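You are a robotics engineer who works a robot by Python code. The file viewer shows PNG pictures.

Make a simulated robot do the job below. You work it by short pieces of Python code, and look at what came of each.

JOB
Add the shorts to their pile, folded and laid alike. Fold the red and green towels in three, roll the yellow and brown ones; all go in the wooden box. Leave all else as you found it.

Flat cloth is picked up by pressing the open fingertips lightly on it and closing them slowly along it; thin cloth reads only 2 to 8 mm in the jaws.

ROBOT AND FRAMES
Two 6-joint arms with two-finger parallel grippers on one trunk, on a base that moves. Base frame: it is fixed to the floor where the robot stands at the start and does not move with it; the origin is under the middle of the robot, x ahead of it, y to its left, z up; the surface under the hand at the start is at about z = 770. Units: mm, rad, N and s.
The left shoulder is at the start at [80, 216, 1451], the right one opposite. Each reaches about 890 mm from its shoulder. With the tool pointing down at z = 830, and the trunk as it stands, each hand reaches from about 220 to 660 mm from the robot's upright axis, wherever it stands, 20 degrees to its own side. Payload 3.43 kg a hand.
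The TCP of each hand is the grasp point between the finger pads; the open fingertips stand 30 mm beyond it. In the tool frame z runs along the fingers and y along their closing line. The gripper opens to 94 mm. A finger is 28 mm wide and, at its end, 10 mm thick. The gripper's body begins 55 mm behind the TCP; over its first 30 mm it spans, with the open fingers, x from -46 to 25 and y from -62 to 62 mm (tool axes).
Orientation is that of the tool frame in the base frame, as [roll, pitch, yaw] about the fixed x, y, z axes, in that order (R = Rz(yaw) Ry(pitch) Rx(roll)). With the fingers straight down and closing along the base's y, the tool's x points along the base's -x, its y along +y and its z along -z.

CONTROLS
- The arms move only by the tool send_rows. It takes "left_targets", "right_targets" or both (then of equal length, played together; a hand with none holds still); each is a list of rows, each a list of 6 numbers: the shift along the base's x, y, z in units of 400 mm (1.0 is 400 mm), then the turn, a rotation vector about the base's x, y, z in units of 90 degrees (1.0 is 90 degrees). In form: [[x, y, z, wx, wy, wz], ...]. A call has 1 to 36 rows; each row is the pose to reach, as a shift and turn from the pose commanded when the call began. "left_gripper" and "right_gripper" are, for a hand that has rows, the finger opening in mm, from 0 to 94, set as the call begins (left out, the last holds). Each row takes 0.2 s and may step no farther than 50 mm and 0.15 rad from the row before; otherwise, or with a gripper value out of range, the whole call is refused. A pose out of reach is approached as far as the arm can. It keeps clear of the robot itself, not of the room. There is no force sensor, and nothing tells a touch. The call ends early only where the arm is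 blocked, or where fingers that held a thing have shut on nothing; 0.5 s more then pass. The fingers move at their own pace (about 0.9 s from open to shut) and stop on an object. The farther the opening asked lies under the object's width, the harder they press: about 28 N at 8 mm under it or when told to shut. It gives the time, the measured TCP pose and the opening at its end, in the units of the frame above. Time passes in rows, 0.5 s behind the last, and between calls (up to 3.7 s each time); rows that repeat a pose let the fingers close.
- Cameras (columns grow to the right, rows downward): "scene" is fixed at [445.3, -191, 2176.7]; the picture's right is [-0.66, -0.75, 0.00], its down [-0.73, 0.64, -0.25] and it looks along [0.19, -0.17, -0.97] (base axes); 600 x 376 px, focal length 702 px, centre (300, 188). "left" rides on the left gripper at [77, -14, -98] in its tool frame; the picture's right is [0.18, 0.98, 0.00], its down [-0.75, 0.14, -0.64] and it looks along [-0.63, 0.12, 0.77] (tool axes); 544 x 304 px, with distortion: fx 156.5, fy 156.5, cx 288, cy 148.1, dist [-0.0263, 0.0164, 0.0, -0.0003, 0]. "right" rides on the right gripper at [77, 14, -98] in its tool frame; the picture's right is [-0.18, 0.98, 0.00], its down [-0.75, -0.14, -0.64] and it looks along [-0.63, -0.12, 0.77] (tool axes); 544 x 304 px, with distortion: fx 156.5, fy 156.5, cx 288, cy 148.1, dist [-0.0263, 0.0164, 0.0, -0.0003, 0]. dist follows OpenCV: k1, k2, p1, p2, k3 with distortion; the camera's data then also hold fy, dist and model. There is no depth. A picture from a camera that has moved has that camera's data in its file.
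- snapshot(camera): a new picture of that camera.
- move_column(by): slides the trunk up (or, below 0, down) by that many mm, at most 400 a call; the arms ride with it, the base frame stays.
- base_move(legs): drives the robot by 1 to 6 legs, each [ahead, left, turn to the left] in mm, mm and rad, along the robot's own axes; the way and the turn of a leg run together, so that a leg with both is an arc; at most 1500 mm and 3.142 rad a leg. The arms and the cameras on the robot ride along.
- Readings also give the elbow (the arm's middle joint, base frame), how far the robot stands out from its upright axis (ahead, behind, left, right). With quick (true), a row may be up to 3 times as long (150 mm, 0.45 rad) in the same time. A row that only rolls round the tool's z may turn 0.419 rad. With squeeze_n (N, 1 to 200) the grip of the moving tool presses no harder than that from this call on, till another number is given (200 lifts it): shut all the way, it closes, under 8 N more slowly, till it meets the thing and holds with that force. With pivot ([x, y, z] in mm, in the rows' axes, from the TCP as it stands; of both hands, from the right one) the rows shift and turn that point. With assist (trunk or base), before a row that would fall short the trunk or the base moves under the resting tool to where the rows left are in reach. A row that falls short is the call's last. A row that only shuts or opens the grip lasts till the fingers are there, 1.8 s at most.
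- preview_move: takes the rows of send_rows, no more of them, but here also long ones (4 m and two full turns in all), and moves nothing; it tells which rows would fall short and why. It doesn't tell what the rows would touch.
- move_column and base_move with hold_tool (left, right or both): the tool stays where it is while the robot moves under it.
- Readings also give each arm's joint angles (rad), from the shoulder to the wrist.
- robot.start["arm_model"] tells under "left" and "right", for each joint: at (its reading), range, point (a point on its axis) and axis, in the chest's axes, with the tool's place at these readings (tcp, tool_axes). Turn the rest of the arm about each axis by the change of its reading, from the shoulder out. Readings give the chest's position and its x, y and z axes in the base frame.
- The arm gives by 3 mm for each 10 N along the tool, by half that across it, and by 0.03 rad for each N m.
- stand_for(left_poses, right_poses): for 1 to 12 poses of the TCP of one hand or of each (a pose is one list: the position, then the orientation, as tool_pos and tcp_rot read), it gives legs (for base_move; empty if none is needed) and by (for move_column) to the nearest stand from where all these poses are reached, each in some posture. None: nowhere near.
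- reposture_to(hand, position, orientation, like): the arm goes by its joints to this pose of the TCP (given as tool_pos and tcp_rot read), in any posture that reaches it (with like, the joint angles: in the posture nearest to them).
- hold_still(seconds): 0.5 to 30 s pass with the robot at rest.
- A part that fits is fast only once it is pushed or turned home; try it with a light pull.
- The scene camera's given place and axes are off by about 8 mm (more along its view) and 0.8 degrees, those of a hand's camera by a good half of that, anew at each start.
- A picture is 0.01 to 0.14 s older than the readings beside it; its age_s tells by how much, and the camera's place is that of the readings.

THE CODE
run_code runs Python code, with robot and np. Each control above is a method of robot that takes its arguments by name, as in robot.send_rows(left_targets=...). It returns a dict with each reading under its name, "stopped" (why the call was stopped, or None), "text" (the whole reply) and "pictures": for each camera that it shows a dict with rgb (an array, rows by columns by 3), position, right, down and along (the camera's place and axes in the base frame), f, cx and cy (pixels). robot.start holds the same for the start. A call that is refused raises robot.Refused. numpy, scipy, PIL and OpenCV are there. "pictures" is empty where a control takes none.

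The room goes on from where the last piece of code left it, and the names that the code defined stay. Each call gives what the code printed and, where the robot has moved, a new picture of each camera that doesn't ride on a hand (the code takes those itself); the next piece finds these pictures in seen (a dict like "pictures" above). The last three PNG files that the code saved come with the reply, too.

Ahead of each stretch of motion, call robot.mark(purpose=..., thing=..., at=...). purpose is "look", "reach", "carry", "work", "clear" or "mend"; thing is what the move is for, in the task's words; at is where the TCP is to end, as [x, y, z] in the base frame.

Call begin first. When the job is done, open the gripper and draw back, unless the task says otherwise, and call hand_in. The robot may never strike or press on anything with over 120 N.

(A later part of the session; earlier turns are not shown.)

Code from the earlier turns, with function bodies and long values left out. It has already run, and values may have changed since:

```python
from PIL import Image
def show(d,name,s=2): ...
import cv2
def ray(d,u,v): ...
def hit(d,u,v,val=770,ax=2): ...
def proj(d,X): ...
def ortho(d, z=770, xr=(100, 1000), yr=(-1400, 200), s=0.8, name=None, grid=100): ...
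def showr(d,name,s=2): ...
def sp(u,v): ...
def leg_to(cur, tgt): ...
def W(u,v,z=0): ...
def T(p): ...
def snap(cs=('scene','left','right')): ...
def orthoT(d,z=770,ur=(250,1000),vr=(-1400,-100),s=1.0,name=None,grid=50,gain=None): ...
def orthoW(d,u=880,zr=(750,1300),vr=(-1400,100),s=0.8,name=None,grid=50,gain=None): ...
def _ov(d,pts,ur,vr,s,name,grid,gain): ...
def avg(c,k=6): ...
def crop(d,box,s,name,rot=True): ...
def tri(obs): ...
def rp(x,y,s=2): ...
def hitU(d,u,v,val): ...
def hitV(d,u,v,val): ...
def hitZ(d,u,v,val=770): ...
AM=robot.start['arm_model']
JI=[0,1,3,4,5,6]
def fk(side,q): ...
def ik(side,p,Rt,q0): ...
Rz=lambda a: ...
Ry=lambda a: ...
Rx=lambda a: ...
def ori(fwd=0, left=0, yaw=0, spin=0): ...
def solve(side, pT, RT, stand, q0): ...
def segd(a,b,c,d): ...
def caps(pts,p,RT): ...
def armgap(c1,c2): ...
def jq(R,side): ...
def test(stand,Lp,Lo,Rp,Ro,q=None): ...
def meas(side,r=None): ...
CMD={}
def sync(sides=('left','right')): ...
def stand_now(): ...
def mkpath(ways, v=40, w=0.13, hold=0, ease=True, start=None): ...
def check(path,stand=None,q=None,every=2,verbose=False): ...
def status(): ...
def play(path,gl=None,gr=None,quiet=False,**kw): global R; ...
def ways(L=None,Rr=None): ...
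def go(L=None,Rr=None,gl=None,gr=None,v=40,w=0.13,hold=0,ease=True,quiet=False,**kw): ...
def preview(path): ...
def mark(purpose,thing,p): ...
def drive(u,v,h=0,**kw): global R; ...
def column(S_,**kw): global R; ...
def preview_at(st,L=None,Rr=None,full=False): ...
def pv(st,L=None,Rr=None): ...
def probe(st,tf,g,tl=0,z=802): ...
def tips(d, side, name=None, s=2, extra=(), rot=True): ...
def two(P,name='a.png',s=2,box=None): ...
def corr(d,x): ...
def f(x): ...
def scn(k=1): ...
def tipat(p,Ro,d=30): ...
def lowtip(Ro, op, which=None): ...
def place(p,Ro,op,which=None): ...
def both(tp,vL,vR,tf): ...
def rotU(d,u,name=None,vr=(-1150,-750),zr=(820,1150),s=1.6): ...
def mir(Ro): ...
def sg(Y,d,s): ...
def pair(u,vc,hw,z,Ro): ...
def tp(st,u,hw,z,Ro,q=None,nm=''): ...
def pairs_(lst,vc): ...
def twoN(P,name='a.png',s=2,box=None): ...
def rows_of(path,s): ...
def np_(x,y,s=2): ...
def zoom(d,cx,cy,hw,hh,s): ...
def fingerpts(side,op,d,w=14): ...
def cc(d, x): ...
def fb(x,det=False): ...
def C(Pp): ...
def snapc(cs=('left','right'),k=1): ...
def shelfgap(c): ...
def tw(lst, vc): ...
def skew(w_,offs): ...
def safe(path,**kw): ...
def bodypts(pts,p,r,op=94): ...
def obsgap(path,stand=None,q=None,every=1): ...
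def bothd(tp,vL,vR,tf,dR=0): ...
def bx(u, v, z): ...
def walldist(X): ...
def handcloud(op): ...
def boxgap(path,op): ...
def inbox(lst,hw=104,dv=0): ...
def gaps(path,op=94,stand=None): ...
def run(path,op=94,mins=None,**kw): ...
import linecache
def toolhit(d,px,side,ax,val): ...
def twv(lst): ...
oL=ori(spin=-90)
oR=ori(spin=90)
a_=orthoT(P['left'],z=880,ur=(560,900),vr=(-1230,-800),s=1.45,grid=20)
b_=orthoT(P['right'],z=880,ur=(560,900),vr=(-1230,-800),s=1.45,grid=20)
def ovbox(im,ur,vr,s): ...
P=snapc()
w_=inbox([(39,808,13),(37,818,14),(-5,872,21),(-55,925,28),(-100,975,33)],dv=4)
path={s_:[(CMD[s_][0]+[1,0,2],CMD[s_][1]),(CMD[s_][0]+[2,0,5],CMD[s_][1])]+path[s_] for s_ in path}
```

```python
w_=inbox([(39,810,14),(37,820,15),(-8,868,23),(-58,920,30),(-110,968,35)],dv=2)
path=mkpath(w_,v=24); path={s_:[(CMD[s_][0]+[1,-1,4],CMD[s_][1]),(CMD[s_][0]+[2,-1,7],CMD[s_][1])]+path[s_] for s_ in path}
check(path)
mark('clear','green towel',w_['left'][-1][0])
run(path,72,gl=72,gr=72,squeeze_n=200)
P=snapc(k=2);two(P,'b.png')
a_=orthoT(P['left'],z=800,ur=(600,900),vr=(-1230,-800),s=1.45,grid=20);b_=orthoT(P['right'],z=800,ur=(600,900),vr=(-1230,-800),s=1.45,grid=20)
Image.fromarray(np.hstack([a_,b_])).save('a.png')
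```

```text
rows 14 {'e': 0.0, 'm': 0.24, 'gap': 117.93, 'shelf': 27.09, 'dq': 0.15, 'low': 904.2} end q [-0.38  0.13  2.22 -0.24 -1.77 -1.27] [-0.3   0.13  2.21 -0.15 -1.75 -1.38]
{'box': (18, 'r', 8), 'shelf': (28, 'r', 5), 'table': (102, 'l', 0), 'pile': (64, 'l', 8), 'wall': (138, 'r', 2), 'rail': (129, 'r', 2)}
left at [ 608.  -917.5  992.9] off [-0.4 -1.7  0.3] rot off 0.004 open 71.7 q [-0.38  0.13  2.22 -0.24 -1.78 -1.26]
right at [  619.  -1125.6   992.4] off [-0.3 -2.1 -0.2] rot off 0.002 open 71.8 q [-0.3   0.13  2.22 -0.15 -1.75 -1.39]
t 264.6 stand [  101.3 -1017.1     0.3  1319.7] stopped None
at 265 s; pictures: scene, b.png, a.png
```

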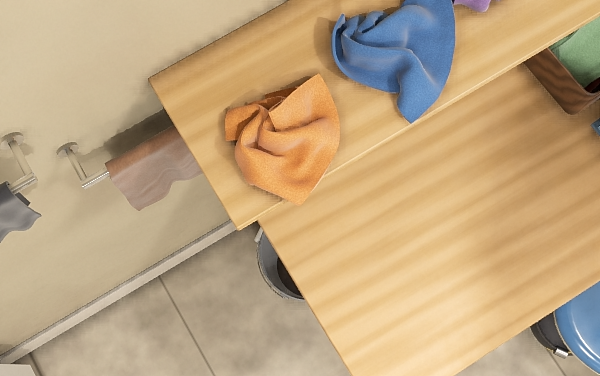

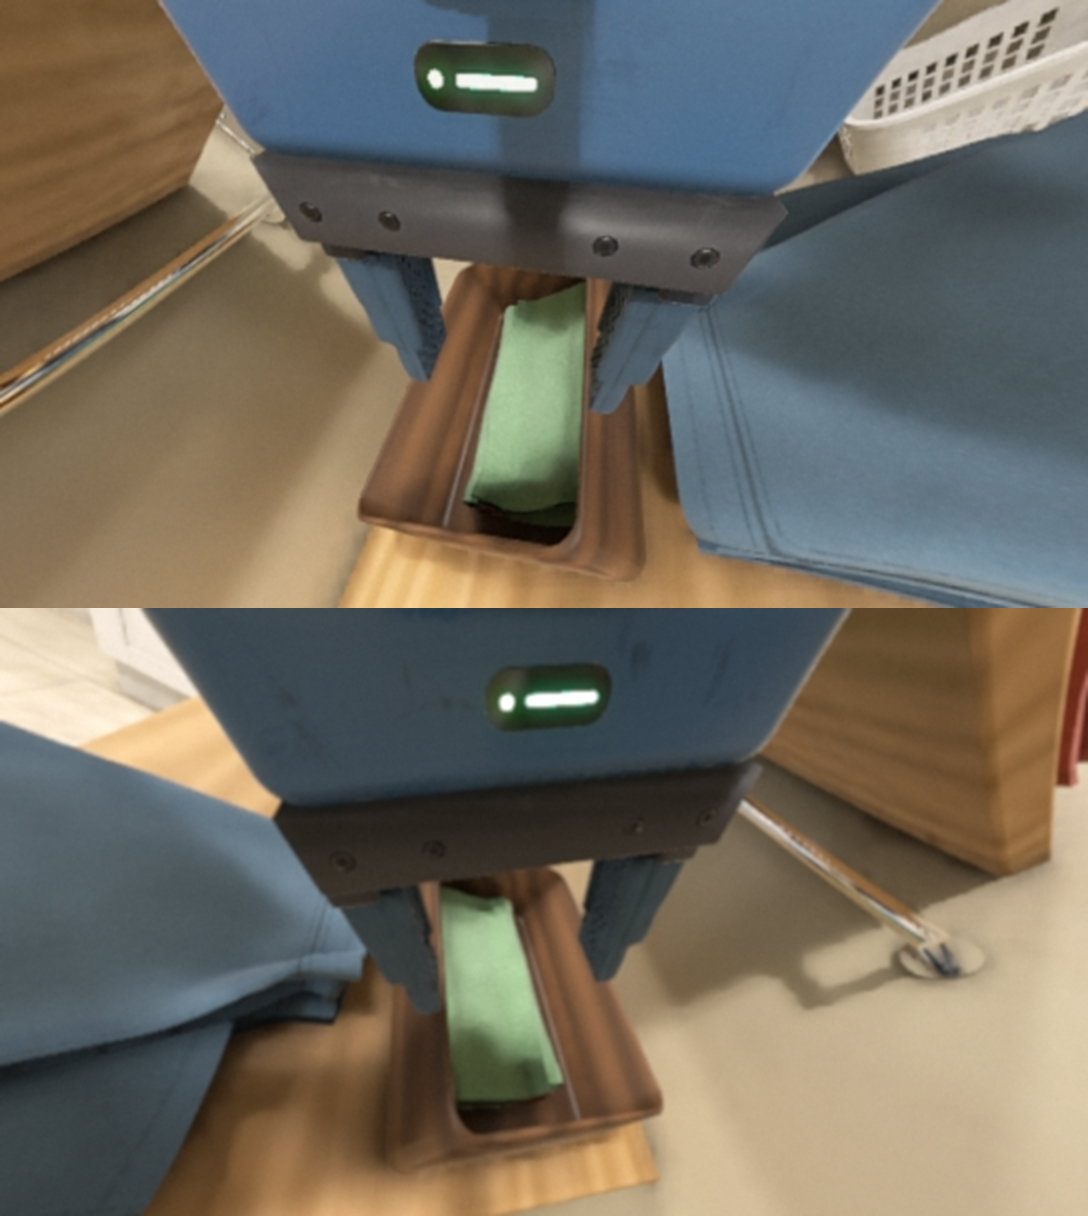

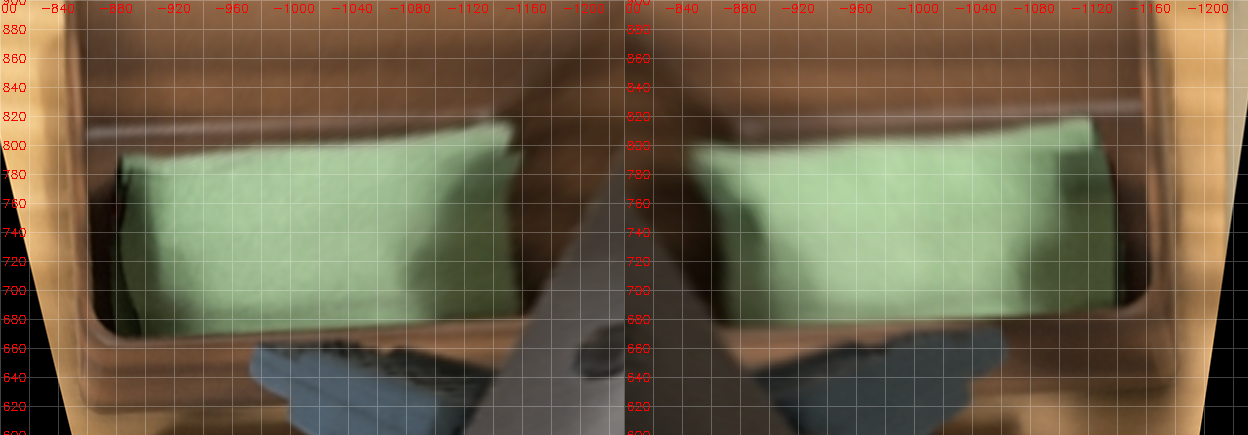

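```python
P=snapc(k=5)
a_=crop(P['left'],(205,135,315,280),6,None); b_=crop(P['right'],(195,125,305,270),6,None)
im_=np.hstack([np.array(a_),np.array(b_)]).astype(float); im_=255*(im_/255)**0.7
Image.fromarray(im_.astype('uint8')).save('a.png')
Sx=scn(4); crop(Sx,(500,0,600,140),7,'b.png',rot=False);
print(AM['left']['range'],JI)
```

```text
[[-1.8675, 1.8675], [-1.15192, 2.16421], [0.0, 0.0], [0.03491, 2.56563], [-2.86234, 2.86234], [-2.00713, 2.00713], [-3.00197, 3.00197]] [0, 1, 3, 4, 5, 6]
at 265 s; pictures: a.png, b.png
```

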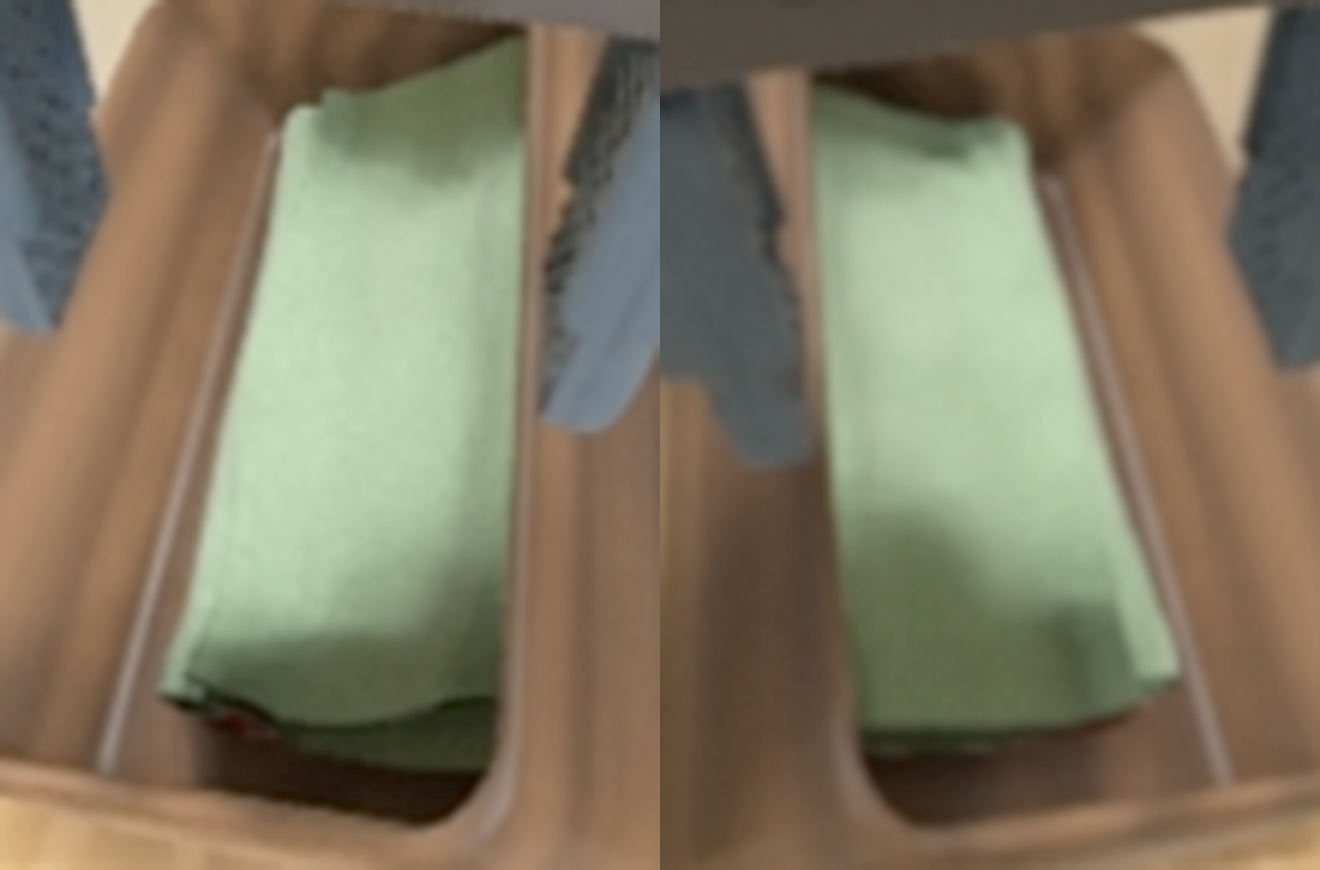

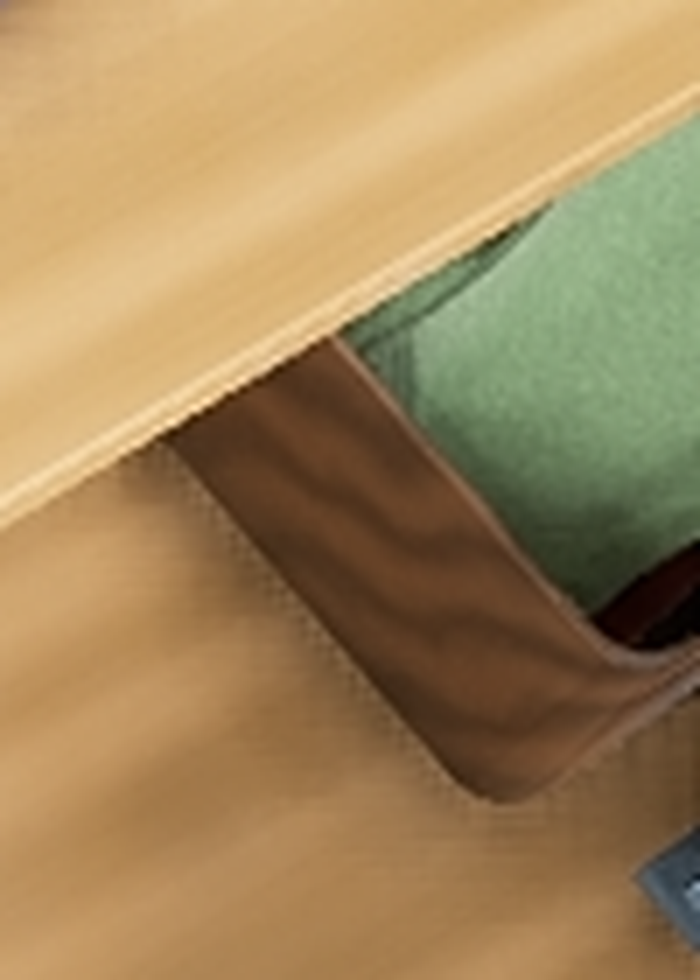

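```python
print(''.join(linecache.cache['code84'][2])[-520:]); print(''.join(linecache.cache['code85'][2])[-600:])
q0=np.array([0.04,0.56,1.02,1.,-0.91,1.96])
for S_ in(1320,1260,1200):
    for Y_,d_ in((45,8),(55,5),(65,3)):
        tp((145,-389,0,S_),890,120,898,sg(Y_,d_,180),q0,nm='Y%d d%d'%(Y_,d_))
print('vertical tools')
q0=np.array([-0.3,0.1,1.7,0,-1.7,0.3])
for S_ in(1320,1260):
    for u_ in(370,420,560,720):
        tp((60,-389,0,S_),u_,80,820,ori(),q0)
for hw_ in(66,72,80):
    print(hw_,pv((60,-389,0,1320),[((560,-389+hw_+40,900),ori(spin=-45,fwd=15)),((560,-389+hw_,820),ori())],[((560,-389-hw_-40,900),ori(spin=45,fwd=15)),((560,-389-hw_,820),ori())]))
```

```text
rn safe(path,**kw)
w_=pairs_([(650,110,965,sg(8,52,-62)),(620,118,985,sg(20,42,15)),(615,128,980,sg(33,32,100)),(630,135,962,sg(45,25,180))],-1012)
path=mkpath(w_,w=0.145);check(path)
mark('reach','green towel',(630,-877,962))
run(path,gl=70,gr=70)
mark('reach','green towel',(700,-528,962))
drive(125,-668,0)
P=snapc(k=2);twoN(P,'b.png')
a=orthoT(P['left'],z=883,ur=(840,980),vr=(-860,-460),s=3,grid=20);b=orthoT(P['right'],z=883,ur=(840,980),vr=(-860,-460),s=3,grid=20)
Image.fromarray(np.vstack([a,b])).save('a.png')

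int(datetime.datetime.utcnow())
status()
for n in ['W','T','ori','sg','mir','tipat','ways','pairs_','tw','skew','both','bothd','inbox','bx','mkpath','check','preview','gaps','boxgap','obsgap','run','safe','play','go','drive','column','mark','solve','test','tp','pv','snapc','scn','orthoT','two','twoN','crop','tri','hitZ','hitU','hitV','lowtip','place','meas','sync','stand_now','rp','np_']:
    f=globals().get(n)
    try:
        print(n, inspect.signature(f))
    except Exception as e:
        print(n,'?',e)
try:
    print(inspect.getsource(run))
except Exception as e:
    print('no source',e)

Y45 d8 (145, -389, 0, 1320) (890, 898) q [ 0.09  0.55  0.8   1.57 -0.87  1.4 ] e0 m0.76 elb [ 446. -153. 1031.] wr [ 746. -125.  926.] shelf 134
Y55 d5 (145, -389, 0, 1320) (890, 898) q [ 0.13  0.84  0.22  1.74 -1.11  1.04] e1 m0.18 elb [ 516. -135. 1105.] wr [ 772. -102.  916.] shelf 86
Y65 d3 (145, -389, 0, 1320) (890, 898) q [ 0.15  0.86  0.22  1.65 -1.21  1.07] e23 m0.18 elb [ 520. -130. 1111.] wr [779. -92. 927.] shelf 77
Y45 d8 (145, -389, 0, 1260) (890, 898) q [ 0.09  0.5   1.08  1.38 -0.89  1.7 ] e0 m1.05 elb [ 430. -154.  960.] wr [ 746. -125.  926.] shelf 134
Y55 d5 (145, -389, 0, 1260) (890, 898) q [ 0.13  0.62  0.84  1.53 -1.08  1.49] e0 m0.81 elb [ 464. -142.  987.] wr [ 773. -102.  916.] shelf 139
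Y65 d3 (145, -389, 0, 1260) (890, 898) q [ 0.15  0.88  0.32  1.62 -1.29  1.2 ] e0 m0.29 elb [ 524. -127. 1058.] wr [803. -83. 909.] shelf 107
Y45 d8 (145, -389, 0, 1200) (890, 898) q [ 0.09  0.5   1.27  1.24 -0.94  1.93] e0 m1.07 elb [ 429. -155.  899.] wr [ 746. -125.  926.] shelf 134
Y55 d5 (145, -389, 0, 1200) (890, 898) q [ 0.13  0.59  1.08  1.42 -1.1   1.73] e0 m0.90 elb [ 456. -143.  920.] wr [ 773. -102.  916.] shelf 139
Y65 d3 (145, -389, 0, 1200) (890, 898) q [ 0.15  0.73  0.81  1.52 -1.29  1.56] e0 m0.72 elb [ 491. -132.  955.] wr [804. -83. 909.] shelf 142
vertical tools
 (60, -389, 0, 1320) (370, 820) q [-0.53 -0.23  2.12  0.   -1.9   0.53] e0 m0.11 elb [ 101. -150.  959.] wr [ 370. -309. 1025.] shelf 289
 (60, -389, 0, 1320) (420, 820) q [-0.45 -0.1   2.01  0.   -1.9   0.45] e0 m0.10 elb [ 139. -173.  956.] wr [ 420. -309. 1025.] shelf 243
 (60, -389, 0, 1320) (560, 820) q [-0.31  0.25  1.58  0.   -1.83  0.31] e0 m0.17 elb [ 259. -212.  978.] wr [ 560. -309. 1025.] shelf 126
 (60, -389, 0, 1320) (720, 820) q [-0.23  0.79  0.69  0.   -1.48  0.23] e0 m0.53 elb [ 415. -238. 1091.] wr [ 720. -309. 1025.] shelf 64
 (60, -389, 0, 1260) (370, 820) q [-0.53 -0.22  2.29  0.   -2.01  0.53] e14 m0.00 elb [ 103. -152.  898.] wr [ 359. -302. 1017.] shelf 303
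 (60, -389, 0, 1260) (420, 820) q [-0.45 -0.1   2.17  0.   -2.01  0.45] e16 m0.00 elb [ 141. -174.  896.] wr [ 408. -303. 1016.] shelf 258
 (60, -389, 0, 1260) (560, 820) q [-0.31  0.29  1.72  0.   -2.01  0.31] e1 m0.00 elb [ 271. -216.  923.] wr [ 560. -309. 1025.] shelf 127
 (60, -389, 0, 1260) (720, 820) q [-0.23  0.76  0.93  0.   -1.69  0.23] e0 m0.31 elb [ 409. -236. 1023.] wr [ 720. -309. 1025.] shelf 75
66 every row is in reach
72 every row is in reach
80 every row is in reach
at 265 s; pictures: scene
```

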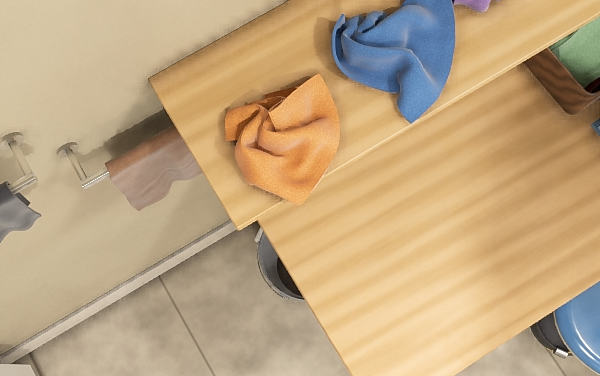

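```python
w_=pairs_([(606,110,990,sg(10,50,-58)),(600,118,988,sg(20,42,15)),(605,130,975,sg(33,28,100)),(650,145,950,sg(46,12,180))],-1018)
path=mkpath(w_,w=0.145);check(path)
mark('reach','yellow towel',w_['left'][-1][0])
run(path,72)
mark('reach','yellow towel',(694,-244,950))
drive(143,-392,0)
P=snapc(k=3);twoN(P,'b.png')
a_=orthoT(P['left'],z=883,ur=(840,980),vr=(-580,-180),s=3,grid=20);b_=orthoT(P['right'],z=883,ur=(840,980),vr=(-580,-180),s=3,grid=20)
Image.fromarray(np.vstack([a_,b_])).save('a.png')
```

```text
rows 32 {'e': 0.0, 'm': 0.24, 'gap': 124.61, 'shelf': 69.83, 'dq': 0.13, 'low': 900.59} end q [ 0.21 -0.04  1.84  1.2  -1.1   1.95] [ 0.23 -0.05  1.85  1.21 -1.11  1.95]
{'box': (38, 'l', 24), 'shelf': (84, 'r', 0), 'table': (143, 'l', 27), 'pile': (78, 'r', 27), 'wall': (263, 'r', 31), 'rail': (233, 'l', 31)}
left at [ 649.2 -874.8  950.2] off [-0.8 -1.8  0.2] rot off 0.006 open 71.7 q [ 0.2  -0.05  1.85  1.21 -1.09  1.94]
right at [  649.4 -1164.6   949.5] off [-0.6 -1.6 -0.5] rot off 0.004 open 71.8 q [ 0.24 -0.05  1.85  1.21 -1.11  1.94]
t 271.4 stand [  101.1 -1017.1     0.3  1319.7] stopped None
left at [ 691.5 -261.2  950. ] off [0. 0. 0.] rot off 0.000 open 71.7 q [ 0.2  -0.05  1.85  1.21 -1.09  1.94]
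right at [ 689.7 -551.   950.2] off [0. 0. 0.] rot off 0.000 open 71.8 q [ 0.24 -0.05  1.85  1.21 -1.11  1.94]
t 275.6 stand [ 142.4 -399.2   -0.1 1319.7] stopped None
at 276 s; pictures: scene, b.png, a.png
```

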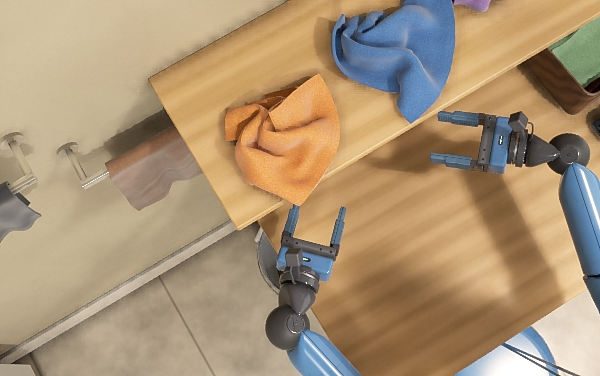

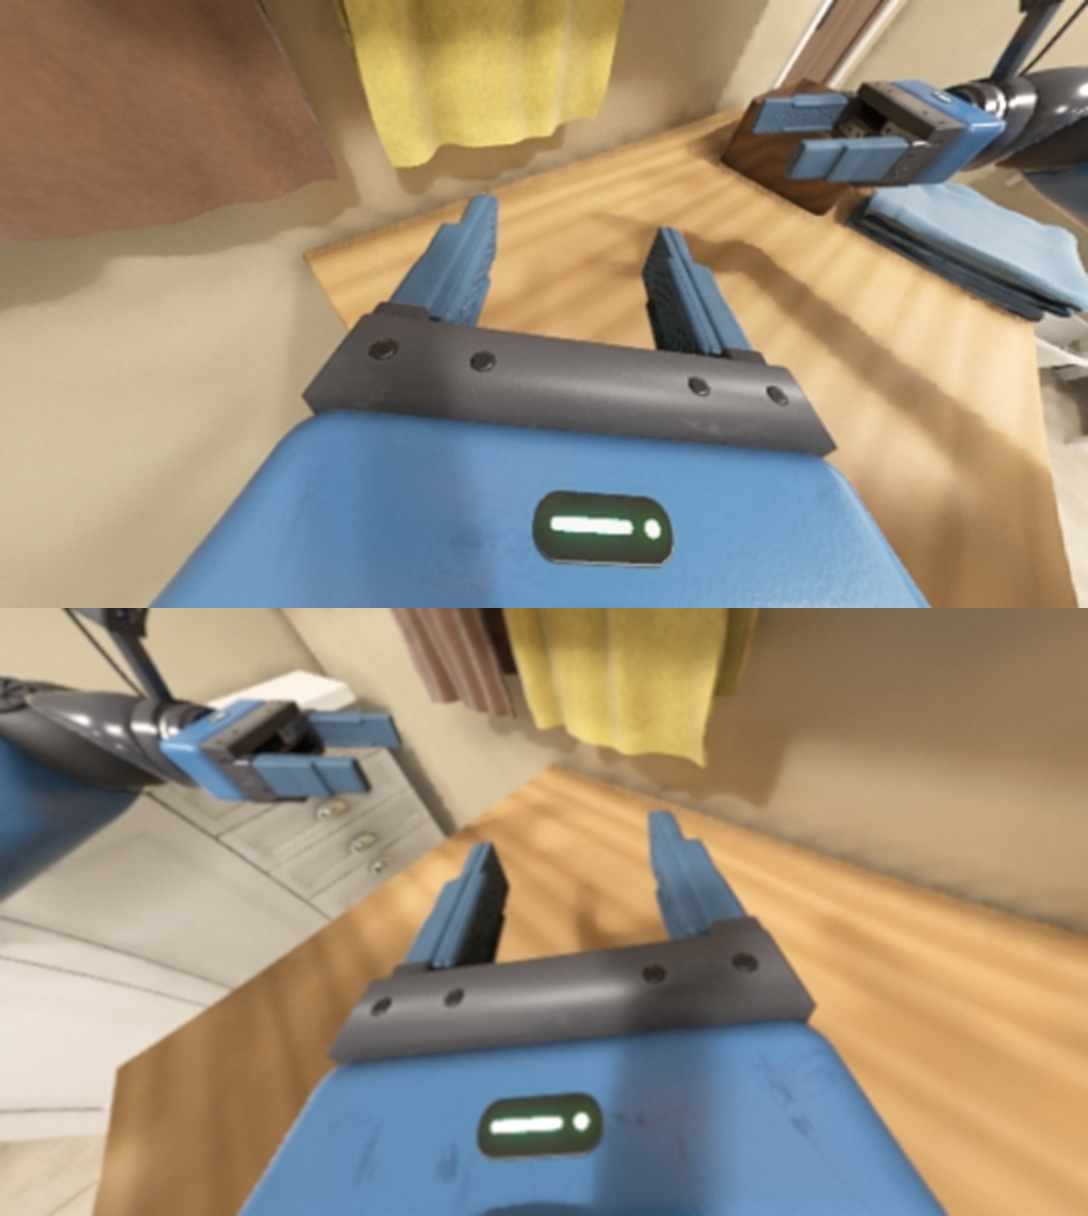

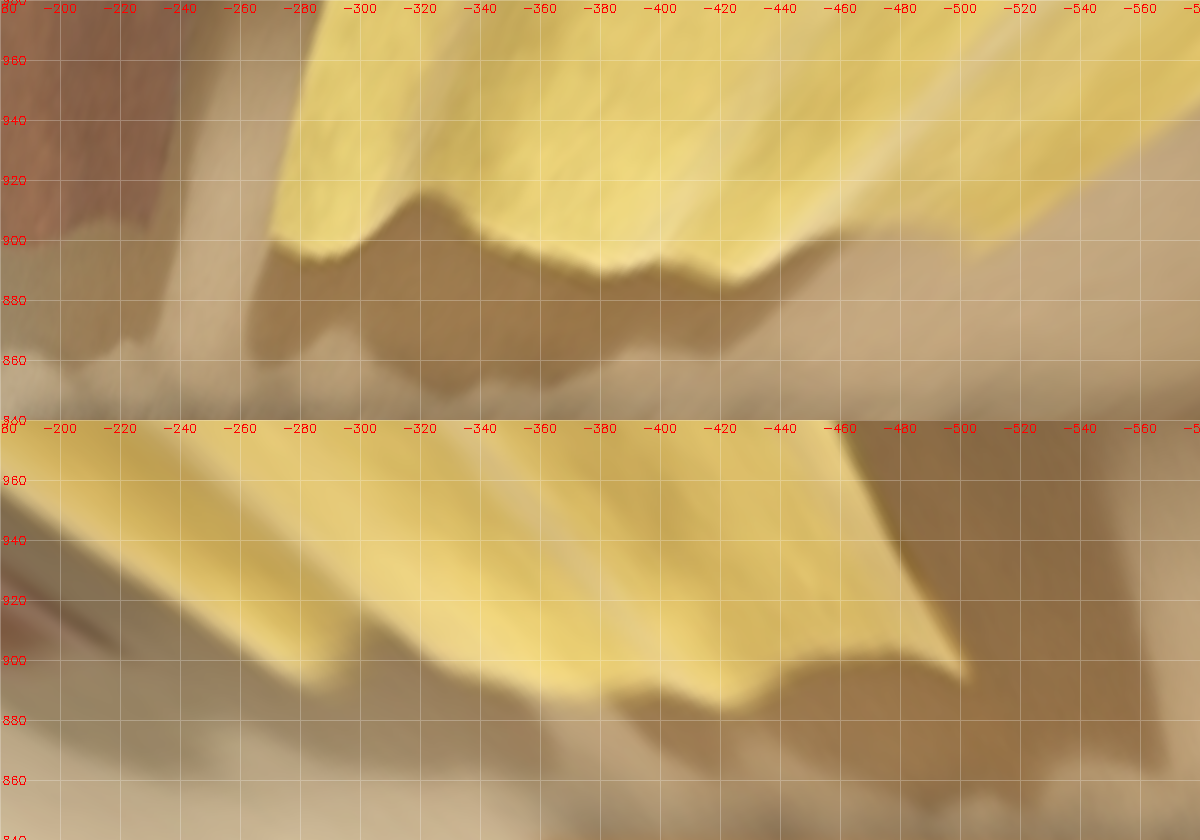

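```python
VC=-385; G=sg(52,10,180)
pg_=np.array([888.4,115.6,901.5]); pre=pg_-G[:,2]*45
wg=pairs_([(*pg_,G)],VC); check(mkpath(wg))
path=mkpath(pairs_([(790,160,922,sg(49,11,180)),(*pre,G)],VC),v=38); check(path)
mark('reach','yellow towel',wg['left'][-1][0])
run(path,50,gl=50,gr=50)
P=snapc(k=3); twoN(P,'a.png',4,box=(130,20,410,190))
a_=orthoT(P['left'],z=883,ur=(840,980),vr=(-580,-180),s=3,grid=20);b_=orthoT(P['right'],z=883,ur=(840,980),vr=(-580,-180),s=3,grid=20)
Image.fromarray(np.vstack([a_,b_])).save('b.png')
```

```text
rows 7 {'e': 0.0, 'm': 0.63, 'gap': 150.16, 'shelf': 84.99, 'dq': 0.21, 'low': 895.02} end q [ 0.14  0.65  0.66  1.52 -1.02  1.37] [ 0.08  0.64  0.69  1.53 -0.97  1.39]
rows 7 {'e': 0.0, 'm': 0.78, 'gap': 220.0, 'shelf': 86.51, 'dq': 0.17, 'low': 902.37} end q [ 0.21  0.54  0.89  1.45 -1.1   1.5 ] [ 0.15  0.52  0.92  1.44 -1.05  1.52]
{'box': (122, 'r', 6), 'shelf': (77, 'l', 0), 'table': (104, 'r', 6), 'pile': (177, 'r', 2), 'wall': (60, 'r', 6), 'rail': (92, 'l', 6)}
left at [ 861.4 -235.4  909. ] off [ 0.2 -0.9 -0.3] rot off 0.005 open 49.8 q [ 0.21  0.53  0.9   1.44 -1.1   1.5 ]
right at [ 861.4 -536.5  908.7] off [ 0.2 -1.  -0.6] rot off 0.005 open 49.9 q [ 0.15  0.52  0.92  1.44 -1.05  1.52]
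t 277.9 stand [ 142.9 -399.9   -0.1 1319.7] stopped None
at 278 s; pictures: scene, a.png, b.png
```

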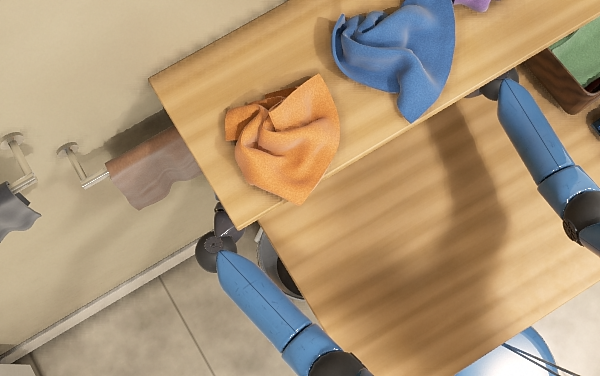

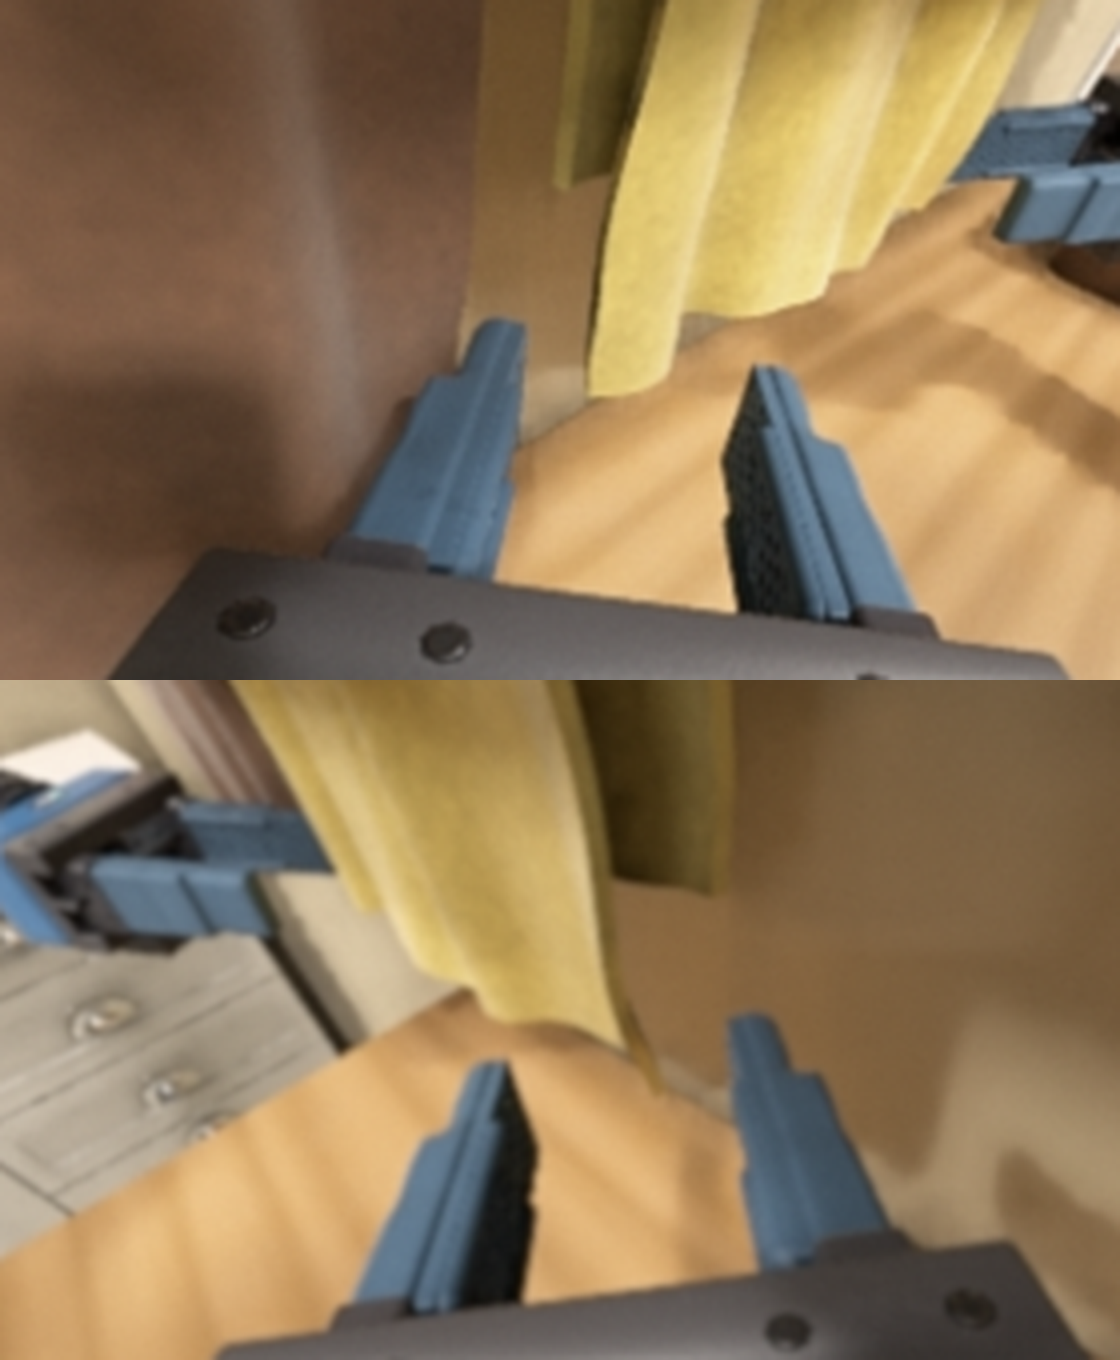

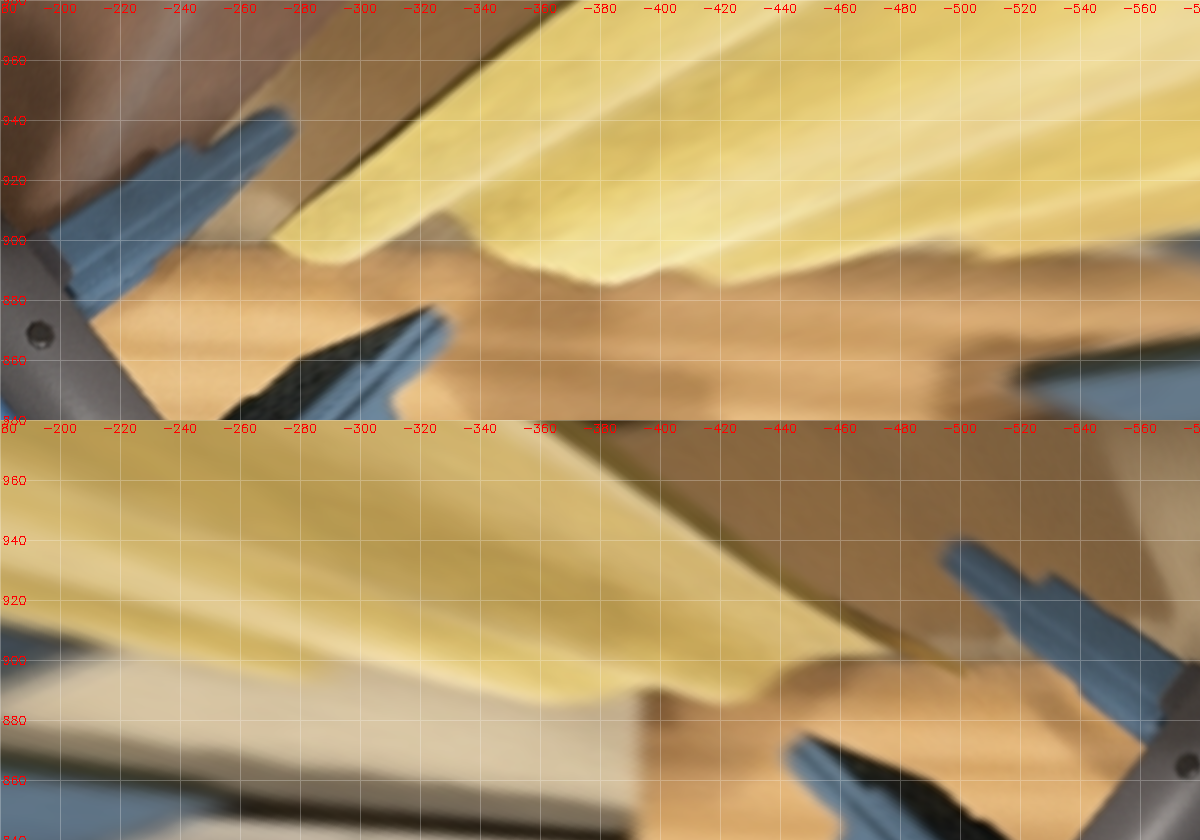

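```python
wg=skew(pairs_([(888,115.4,901.5,G)],VC),[(1,0,0)])
run(mkpath(wg,v=22),50,quiet=True)
go(L=[CMD['left']],Rr=[CMD['right']],gl=0,gr=0,hold=4,squeeze_n=25)
P=snapc(k=2); twoN(P,'a.png',4,box=(100,20,380,190))
```

```text
{'box': (128, 'r', 0), 'shelf': (109, 'r', 0), 'table': (96, 'r', 3), 'pile': (208, 'r', 0), 'wall': (32, 'r', 3), 'rail': (79, 'r', 3)}
left at [ 888.2 -270.3  901.5] off [ 0.2 -0.7  0. ] rot off 0.003 open 6.6 q [ 0.14  0.64  0.68  1.52 -1.02  1.38]
right at [ 889.7 -501.6  901.6] off [ 0.7 -1.2  0.1] rot off 0.002 open 6.1 q [ 0.08  0.64  0.68  1.53 -0.97  1.39]
t 281.6 stand [ 142.7 -399.9   -0.1 1319.7] stopped None
at 282 s; pictures: scene, a.png
```

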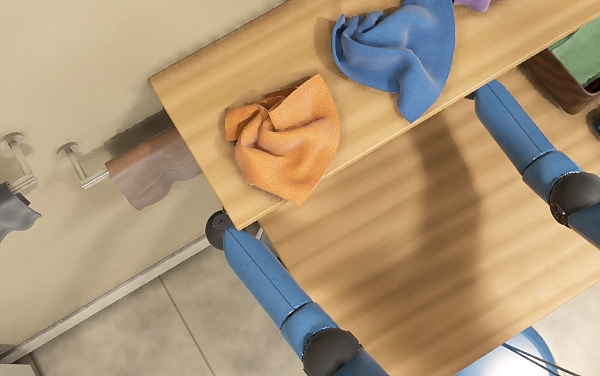

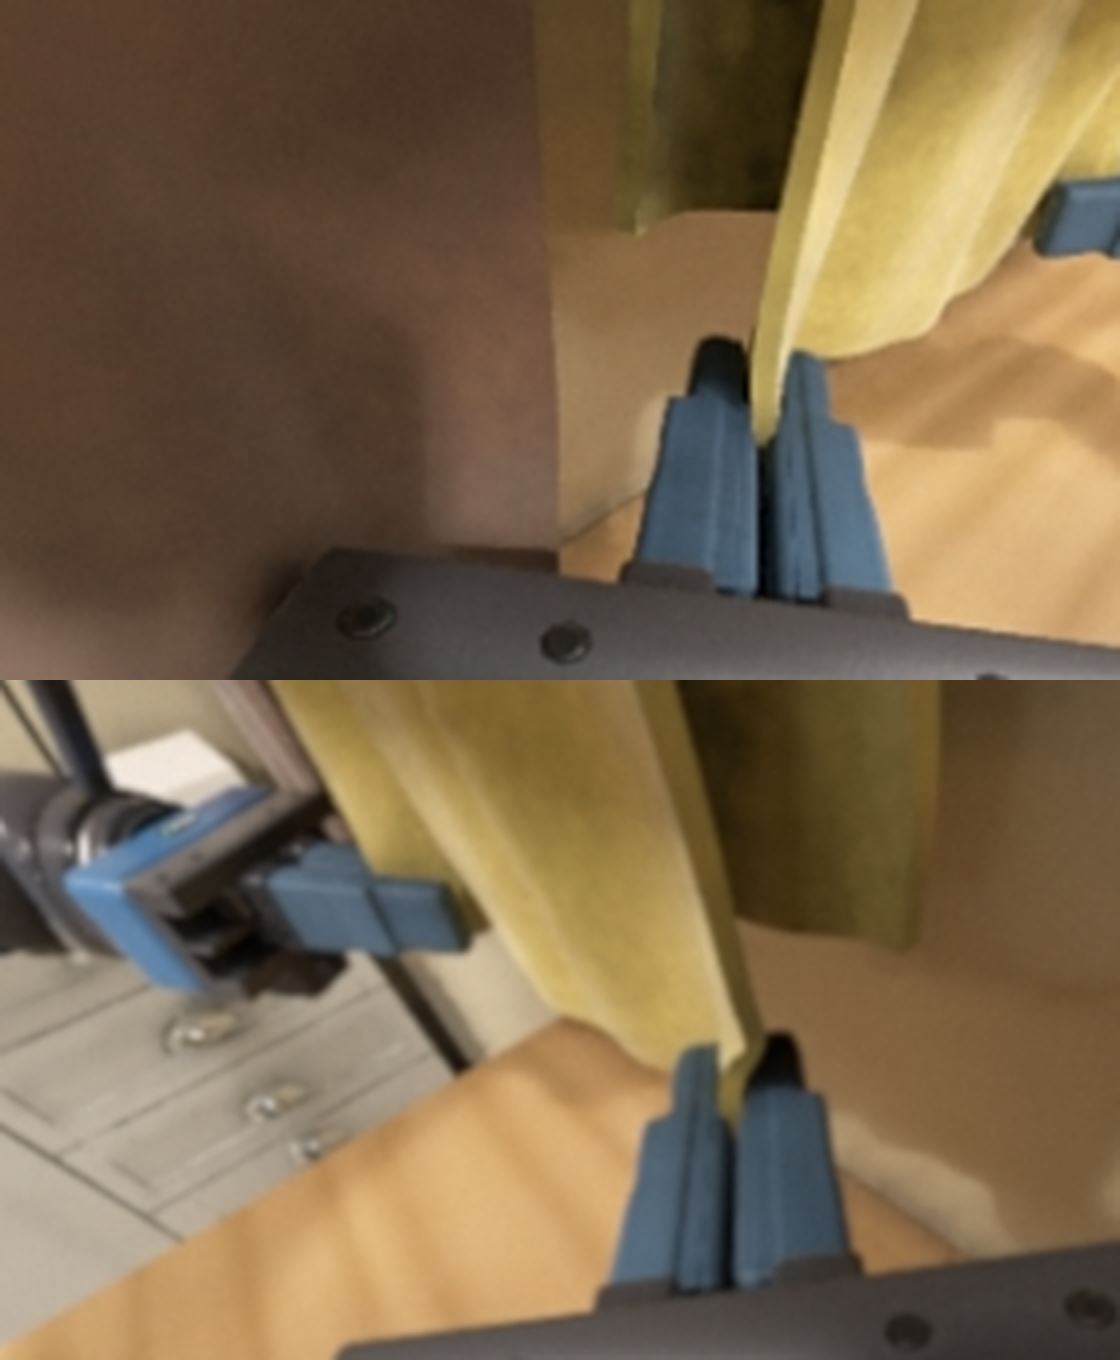

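```python
print('L edge',toolhit(P['left'],(291.5,130.5),'left',0,14), 'R edge',toolhit(P['right'],(282.7,131),'right',0,14))
HW=98; VC=-390
wp=tw([(850,94,912,sg(55,10,180)),(760,96,950,sg(63,8,178)),(640,HW,1020,sg(72,5,174)),(535,HW,1095,sg(78,3,170)),(445,HW,1160,sg(82,0,165))],VC)
pp=mkpath(wp,v=35); qe=check(pp); print(gaps(pp,8)); preview(pp)
wl=tw([(482,HW,1122,sg(82,1,152)),(520,HW,1085,sg(82,2,138)),(610,HW,985,sg(81,6,112)),(705,HW,872,sg(80,15,95)),(760,HW,800,sg(80,28,90))],VC)
pl=mkpath(wl,v=26,start={s_:pp[s_][-1] for s_ in pp}); check(pl,q=qe); print(gaps(pl,16))
preview({s_:pp[s_][::2]+pp[s_][-1:]+pl[s_] for s_ in pp})
```

```text
L edge [ 14.   -0.1 -11.2] R edge [14.   0.2 -7.2]
rows 17 {'e': 0.0, 'm': 0.01, 'gap': 151.23, 'shelf': 55.53, 'dq': 0.19, 'low': 899.34} end q [ 0.58 -0.15  2.53  1.9  -1.87  2.17] [ 0.5  -0.18  2.56  1.84 -1.82  2.15]
{'box': (143, 'r', 2), 'shelf': (48, 'r', 6), 'table': (100, 'l', 0), 'pile': (192, 'r', 4), 'wall': (66, 'r', 0), 'rail': (87, 'r', 0)}
every row is in reach
rows 20 {'e': 0.0, 'm': 0.05, 'gap': 163.39, 'shelf': 95.86, 'dq': 0.18, 'low': 835.09} end q [ 0.19  0.52  0.81  1.09 -1.47 -0.22] [ 0.15  0.5   0.83  1.1  -1.44 -0.2 ]
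{'box': (106, 'r', 15), 'shelf': (102, 'r', 6), 'table': (15, 'l', 19), 'pile': (154, 'r', 14), 'wall': (171, 'r', 19), 'rail': (204, 'l', 16)}
every row is in reach
at 282 s; pictures: scene
```

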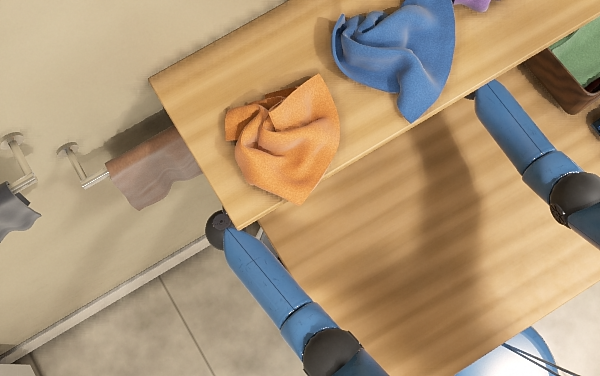

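```python
print(toolhit(P['right'],(100+367/4,20+(868-680)/4),'left',1,0))
HW=96
wp=tw([(850,93,912,sg(55,10,180)),(760,95,950,sg(63,8,178)),(640,HW,1020,sg(72,4,174)),(535,HW,1095,sg(79,0,170)),(452,HW,1152,sg(84,-4,165))],VC)
pp=mkpath(wp,v=33); qe=check(pp)
mark('carry','yellow towel',wp['left'][-1][0])
run(pp,8,gl=0,gr=0,squeeze_n=25)
P=snapc(); twoN(P,'a.png',2)
Sx=scn(1); crop(Sx,(300,100,600,376),3,'b.png',rot=False);
```

```text
[12.6  0.  -8.3]
rows 17 {'e': 0.0, 'm': 0.09, 'gap': 150.36, 'shelf': 57.12, 'dq': 0.19, 'low': 899.24} end q [ 0.54 -0.17  2.45  1.92 -1.85  2.08] [ 0.47 -0.2   2.48  1.87 -1.8   2.06]
{'box': (144, 'r', 3), 'shelf': (49, 'r', 6), 'table': (100, 'r', 0), 'pile': (193, 'r', 4), 'wall': (66, 'r', 0), 'rail': (86, 'r', 0)}
left at [ 449.  -265.  1149.5] off [ 0.1 -0.8 -0.4] rot off 0.006 open 6.4 q [ 0.54 -0.18  2.46  1.92 -1.85  2.09]
right at [ 449.2 -517.  1150.1] off [ 0.3 -1.2  0.2] rot off 0.004 open 6.1 q [ 0.47 -0.2   2.48  1.87 -1.8   2.06]
t 285.6 stand [ 142.7 -399.9   -0.1 1319.7] stopped None
at 287 s; pictures: scene, a.png, b.png
```

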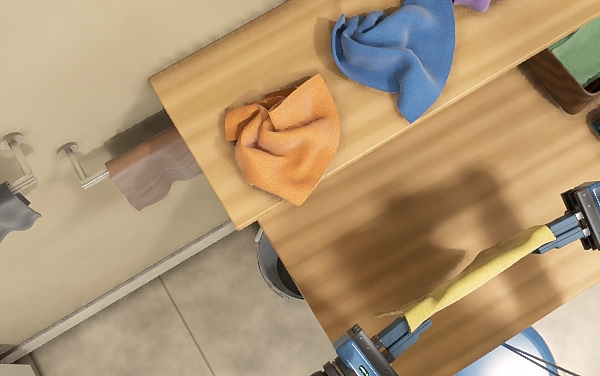

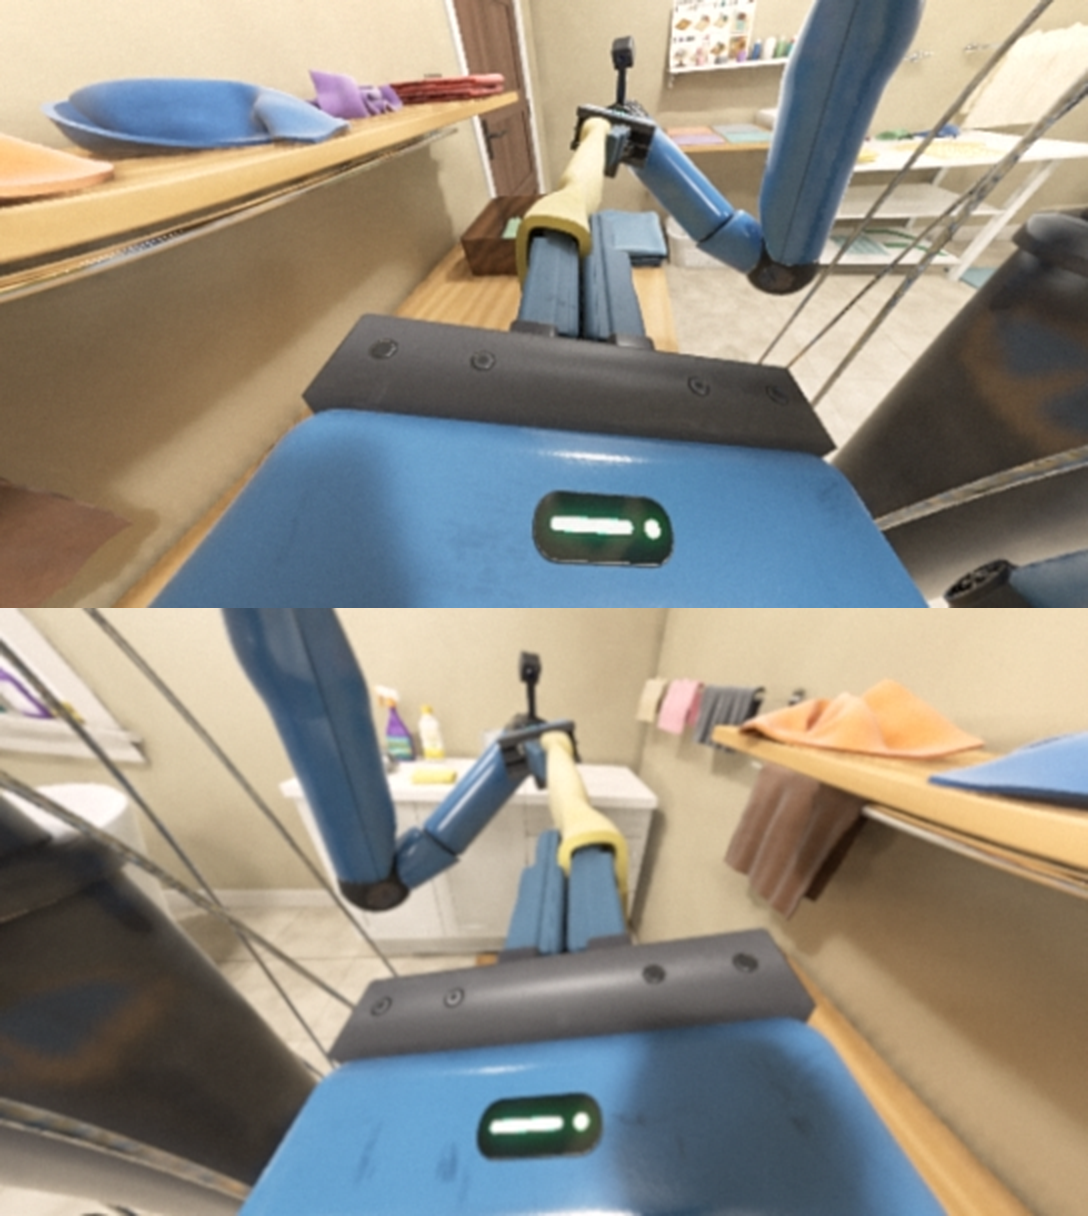

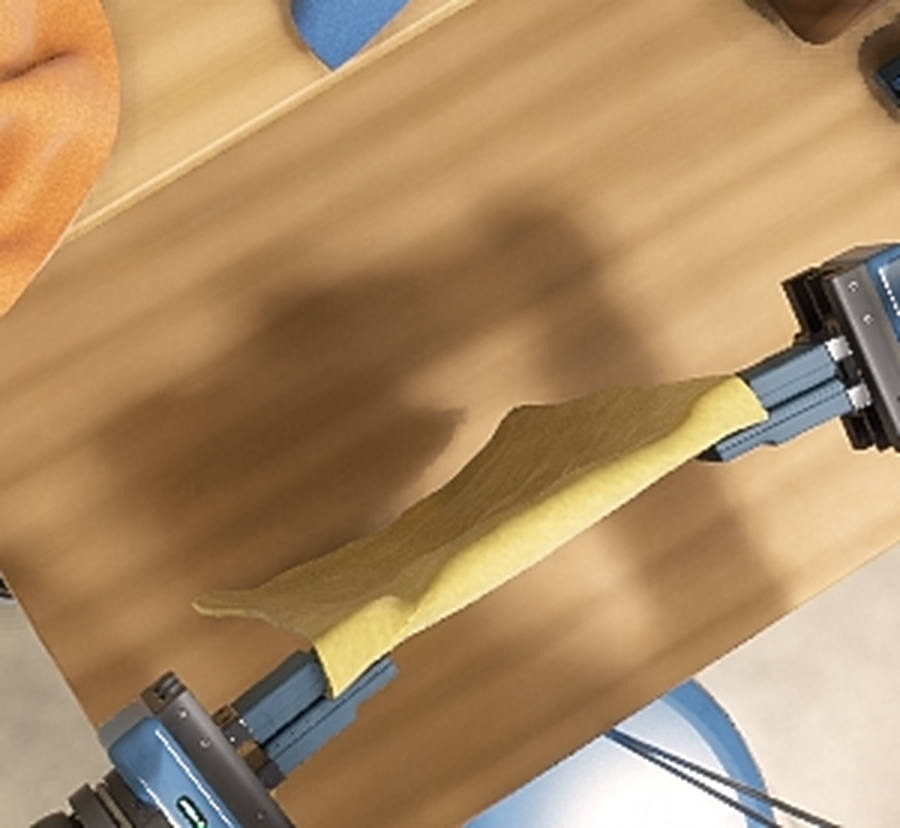

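```python
wl=tw([(482,HW,1126,sg(83,-2,155)),(522,HW,1088,sg(82,1,140)),(612,HW,985,sg(81,5,112)),(708,HW,870,sg(80,14,95)),(762,HW,796,sg(80,28,90))],VC)
pl=mkpath(wl,v=24); check(pl)
mark('work','yellow towel',wl['left'][-1][0])
run(pl,16)
P=snapc(); twoN(P,'a.png',2)
Sx=scn(3); orthoT(Sx,z=775,ur=(400,790),vr=(-620,-160),s=2,name='b.png',grid=25);
```

```text
rows 21 {'e': 0.0, 'm': 0.12, 'gap': 159.39, 'shelf': 94.29, 'dq': 0.16, 'low': 831.09} end q [ 0.19  0.53  0.77  1.09 -1.46 -0.24] [ 0.15  0.52  0.79  1.1  -1.43 -0.22]
{'box': (105, 'r', 16), 'shelf': (101, 'r', 6), 'table': (11, 'l', 20), 'pile': (152, 'r', 15), 'wall': (169, 'r', 20), 'rail': (206, 'r', 20)}
left at [ 757.4 -268.7  809.8] off [ 0.  -0.8 -0.3] rot off 0.003 open 6.2 q [ 0.19  0.53  0.77  1.1  -1.46 -0.24]
right at [ 757.  -513.2  810.2] off [-0.4 -1.1  0.1] rot off 0.001 open 6.1 q [ 0.15  0.52  0.8   1.1  -1.43 -0.22]
t 293.1 stand [ 142.7 -399.9   -0.1 1319.7] stopped None
at 296 s; pictures: scene, a.png, b.png
```

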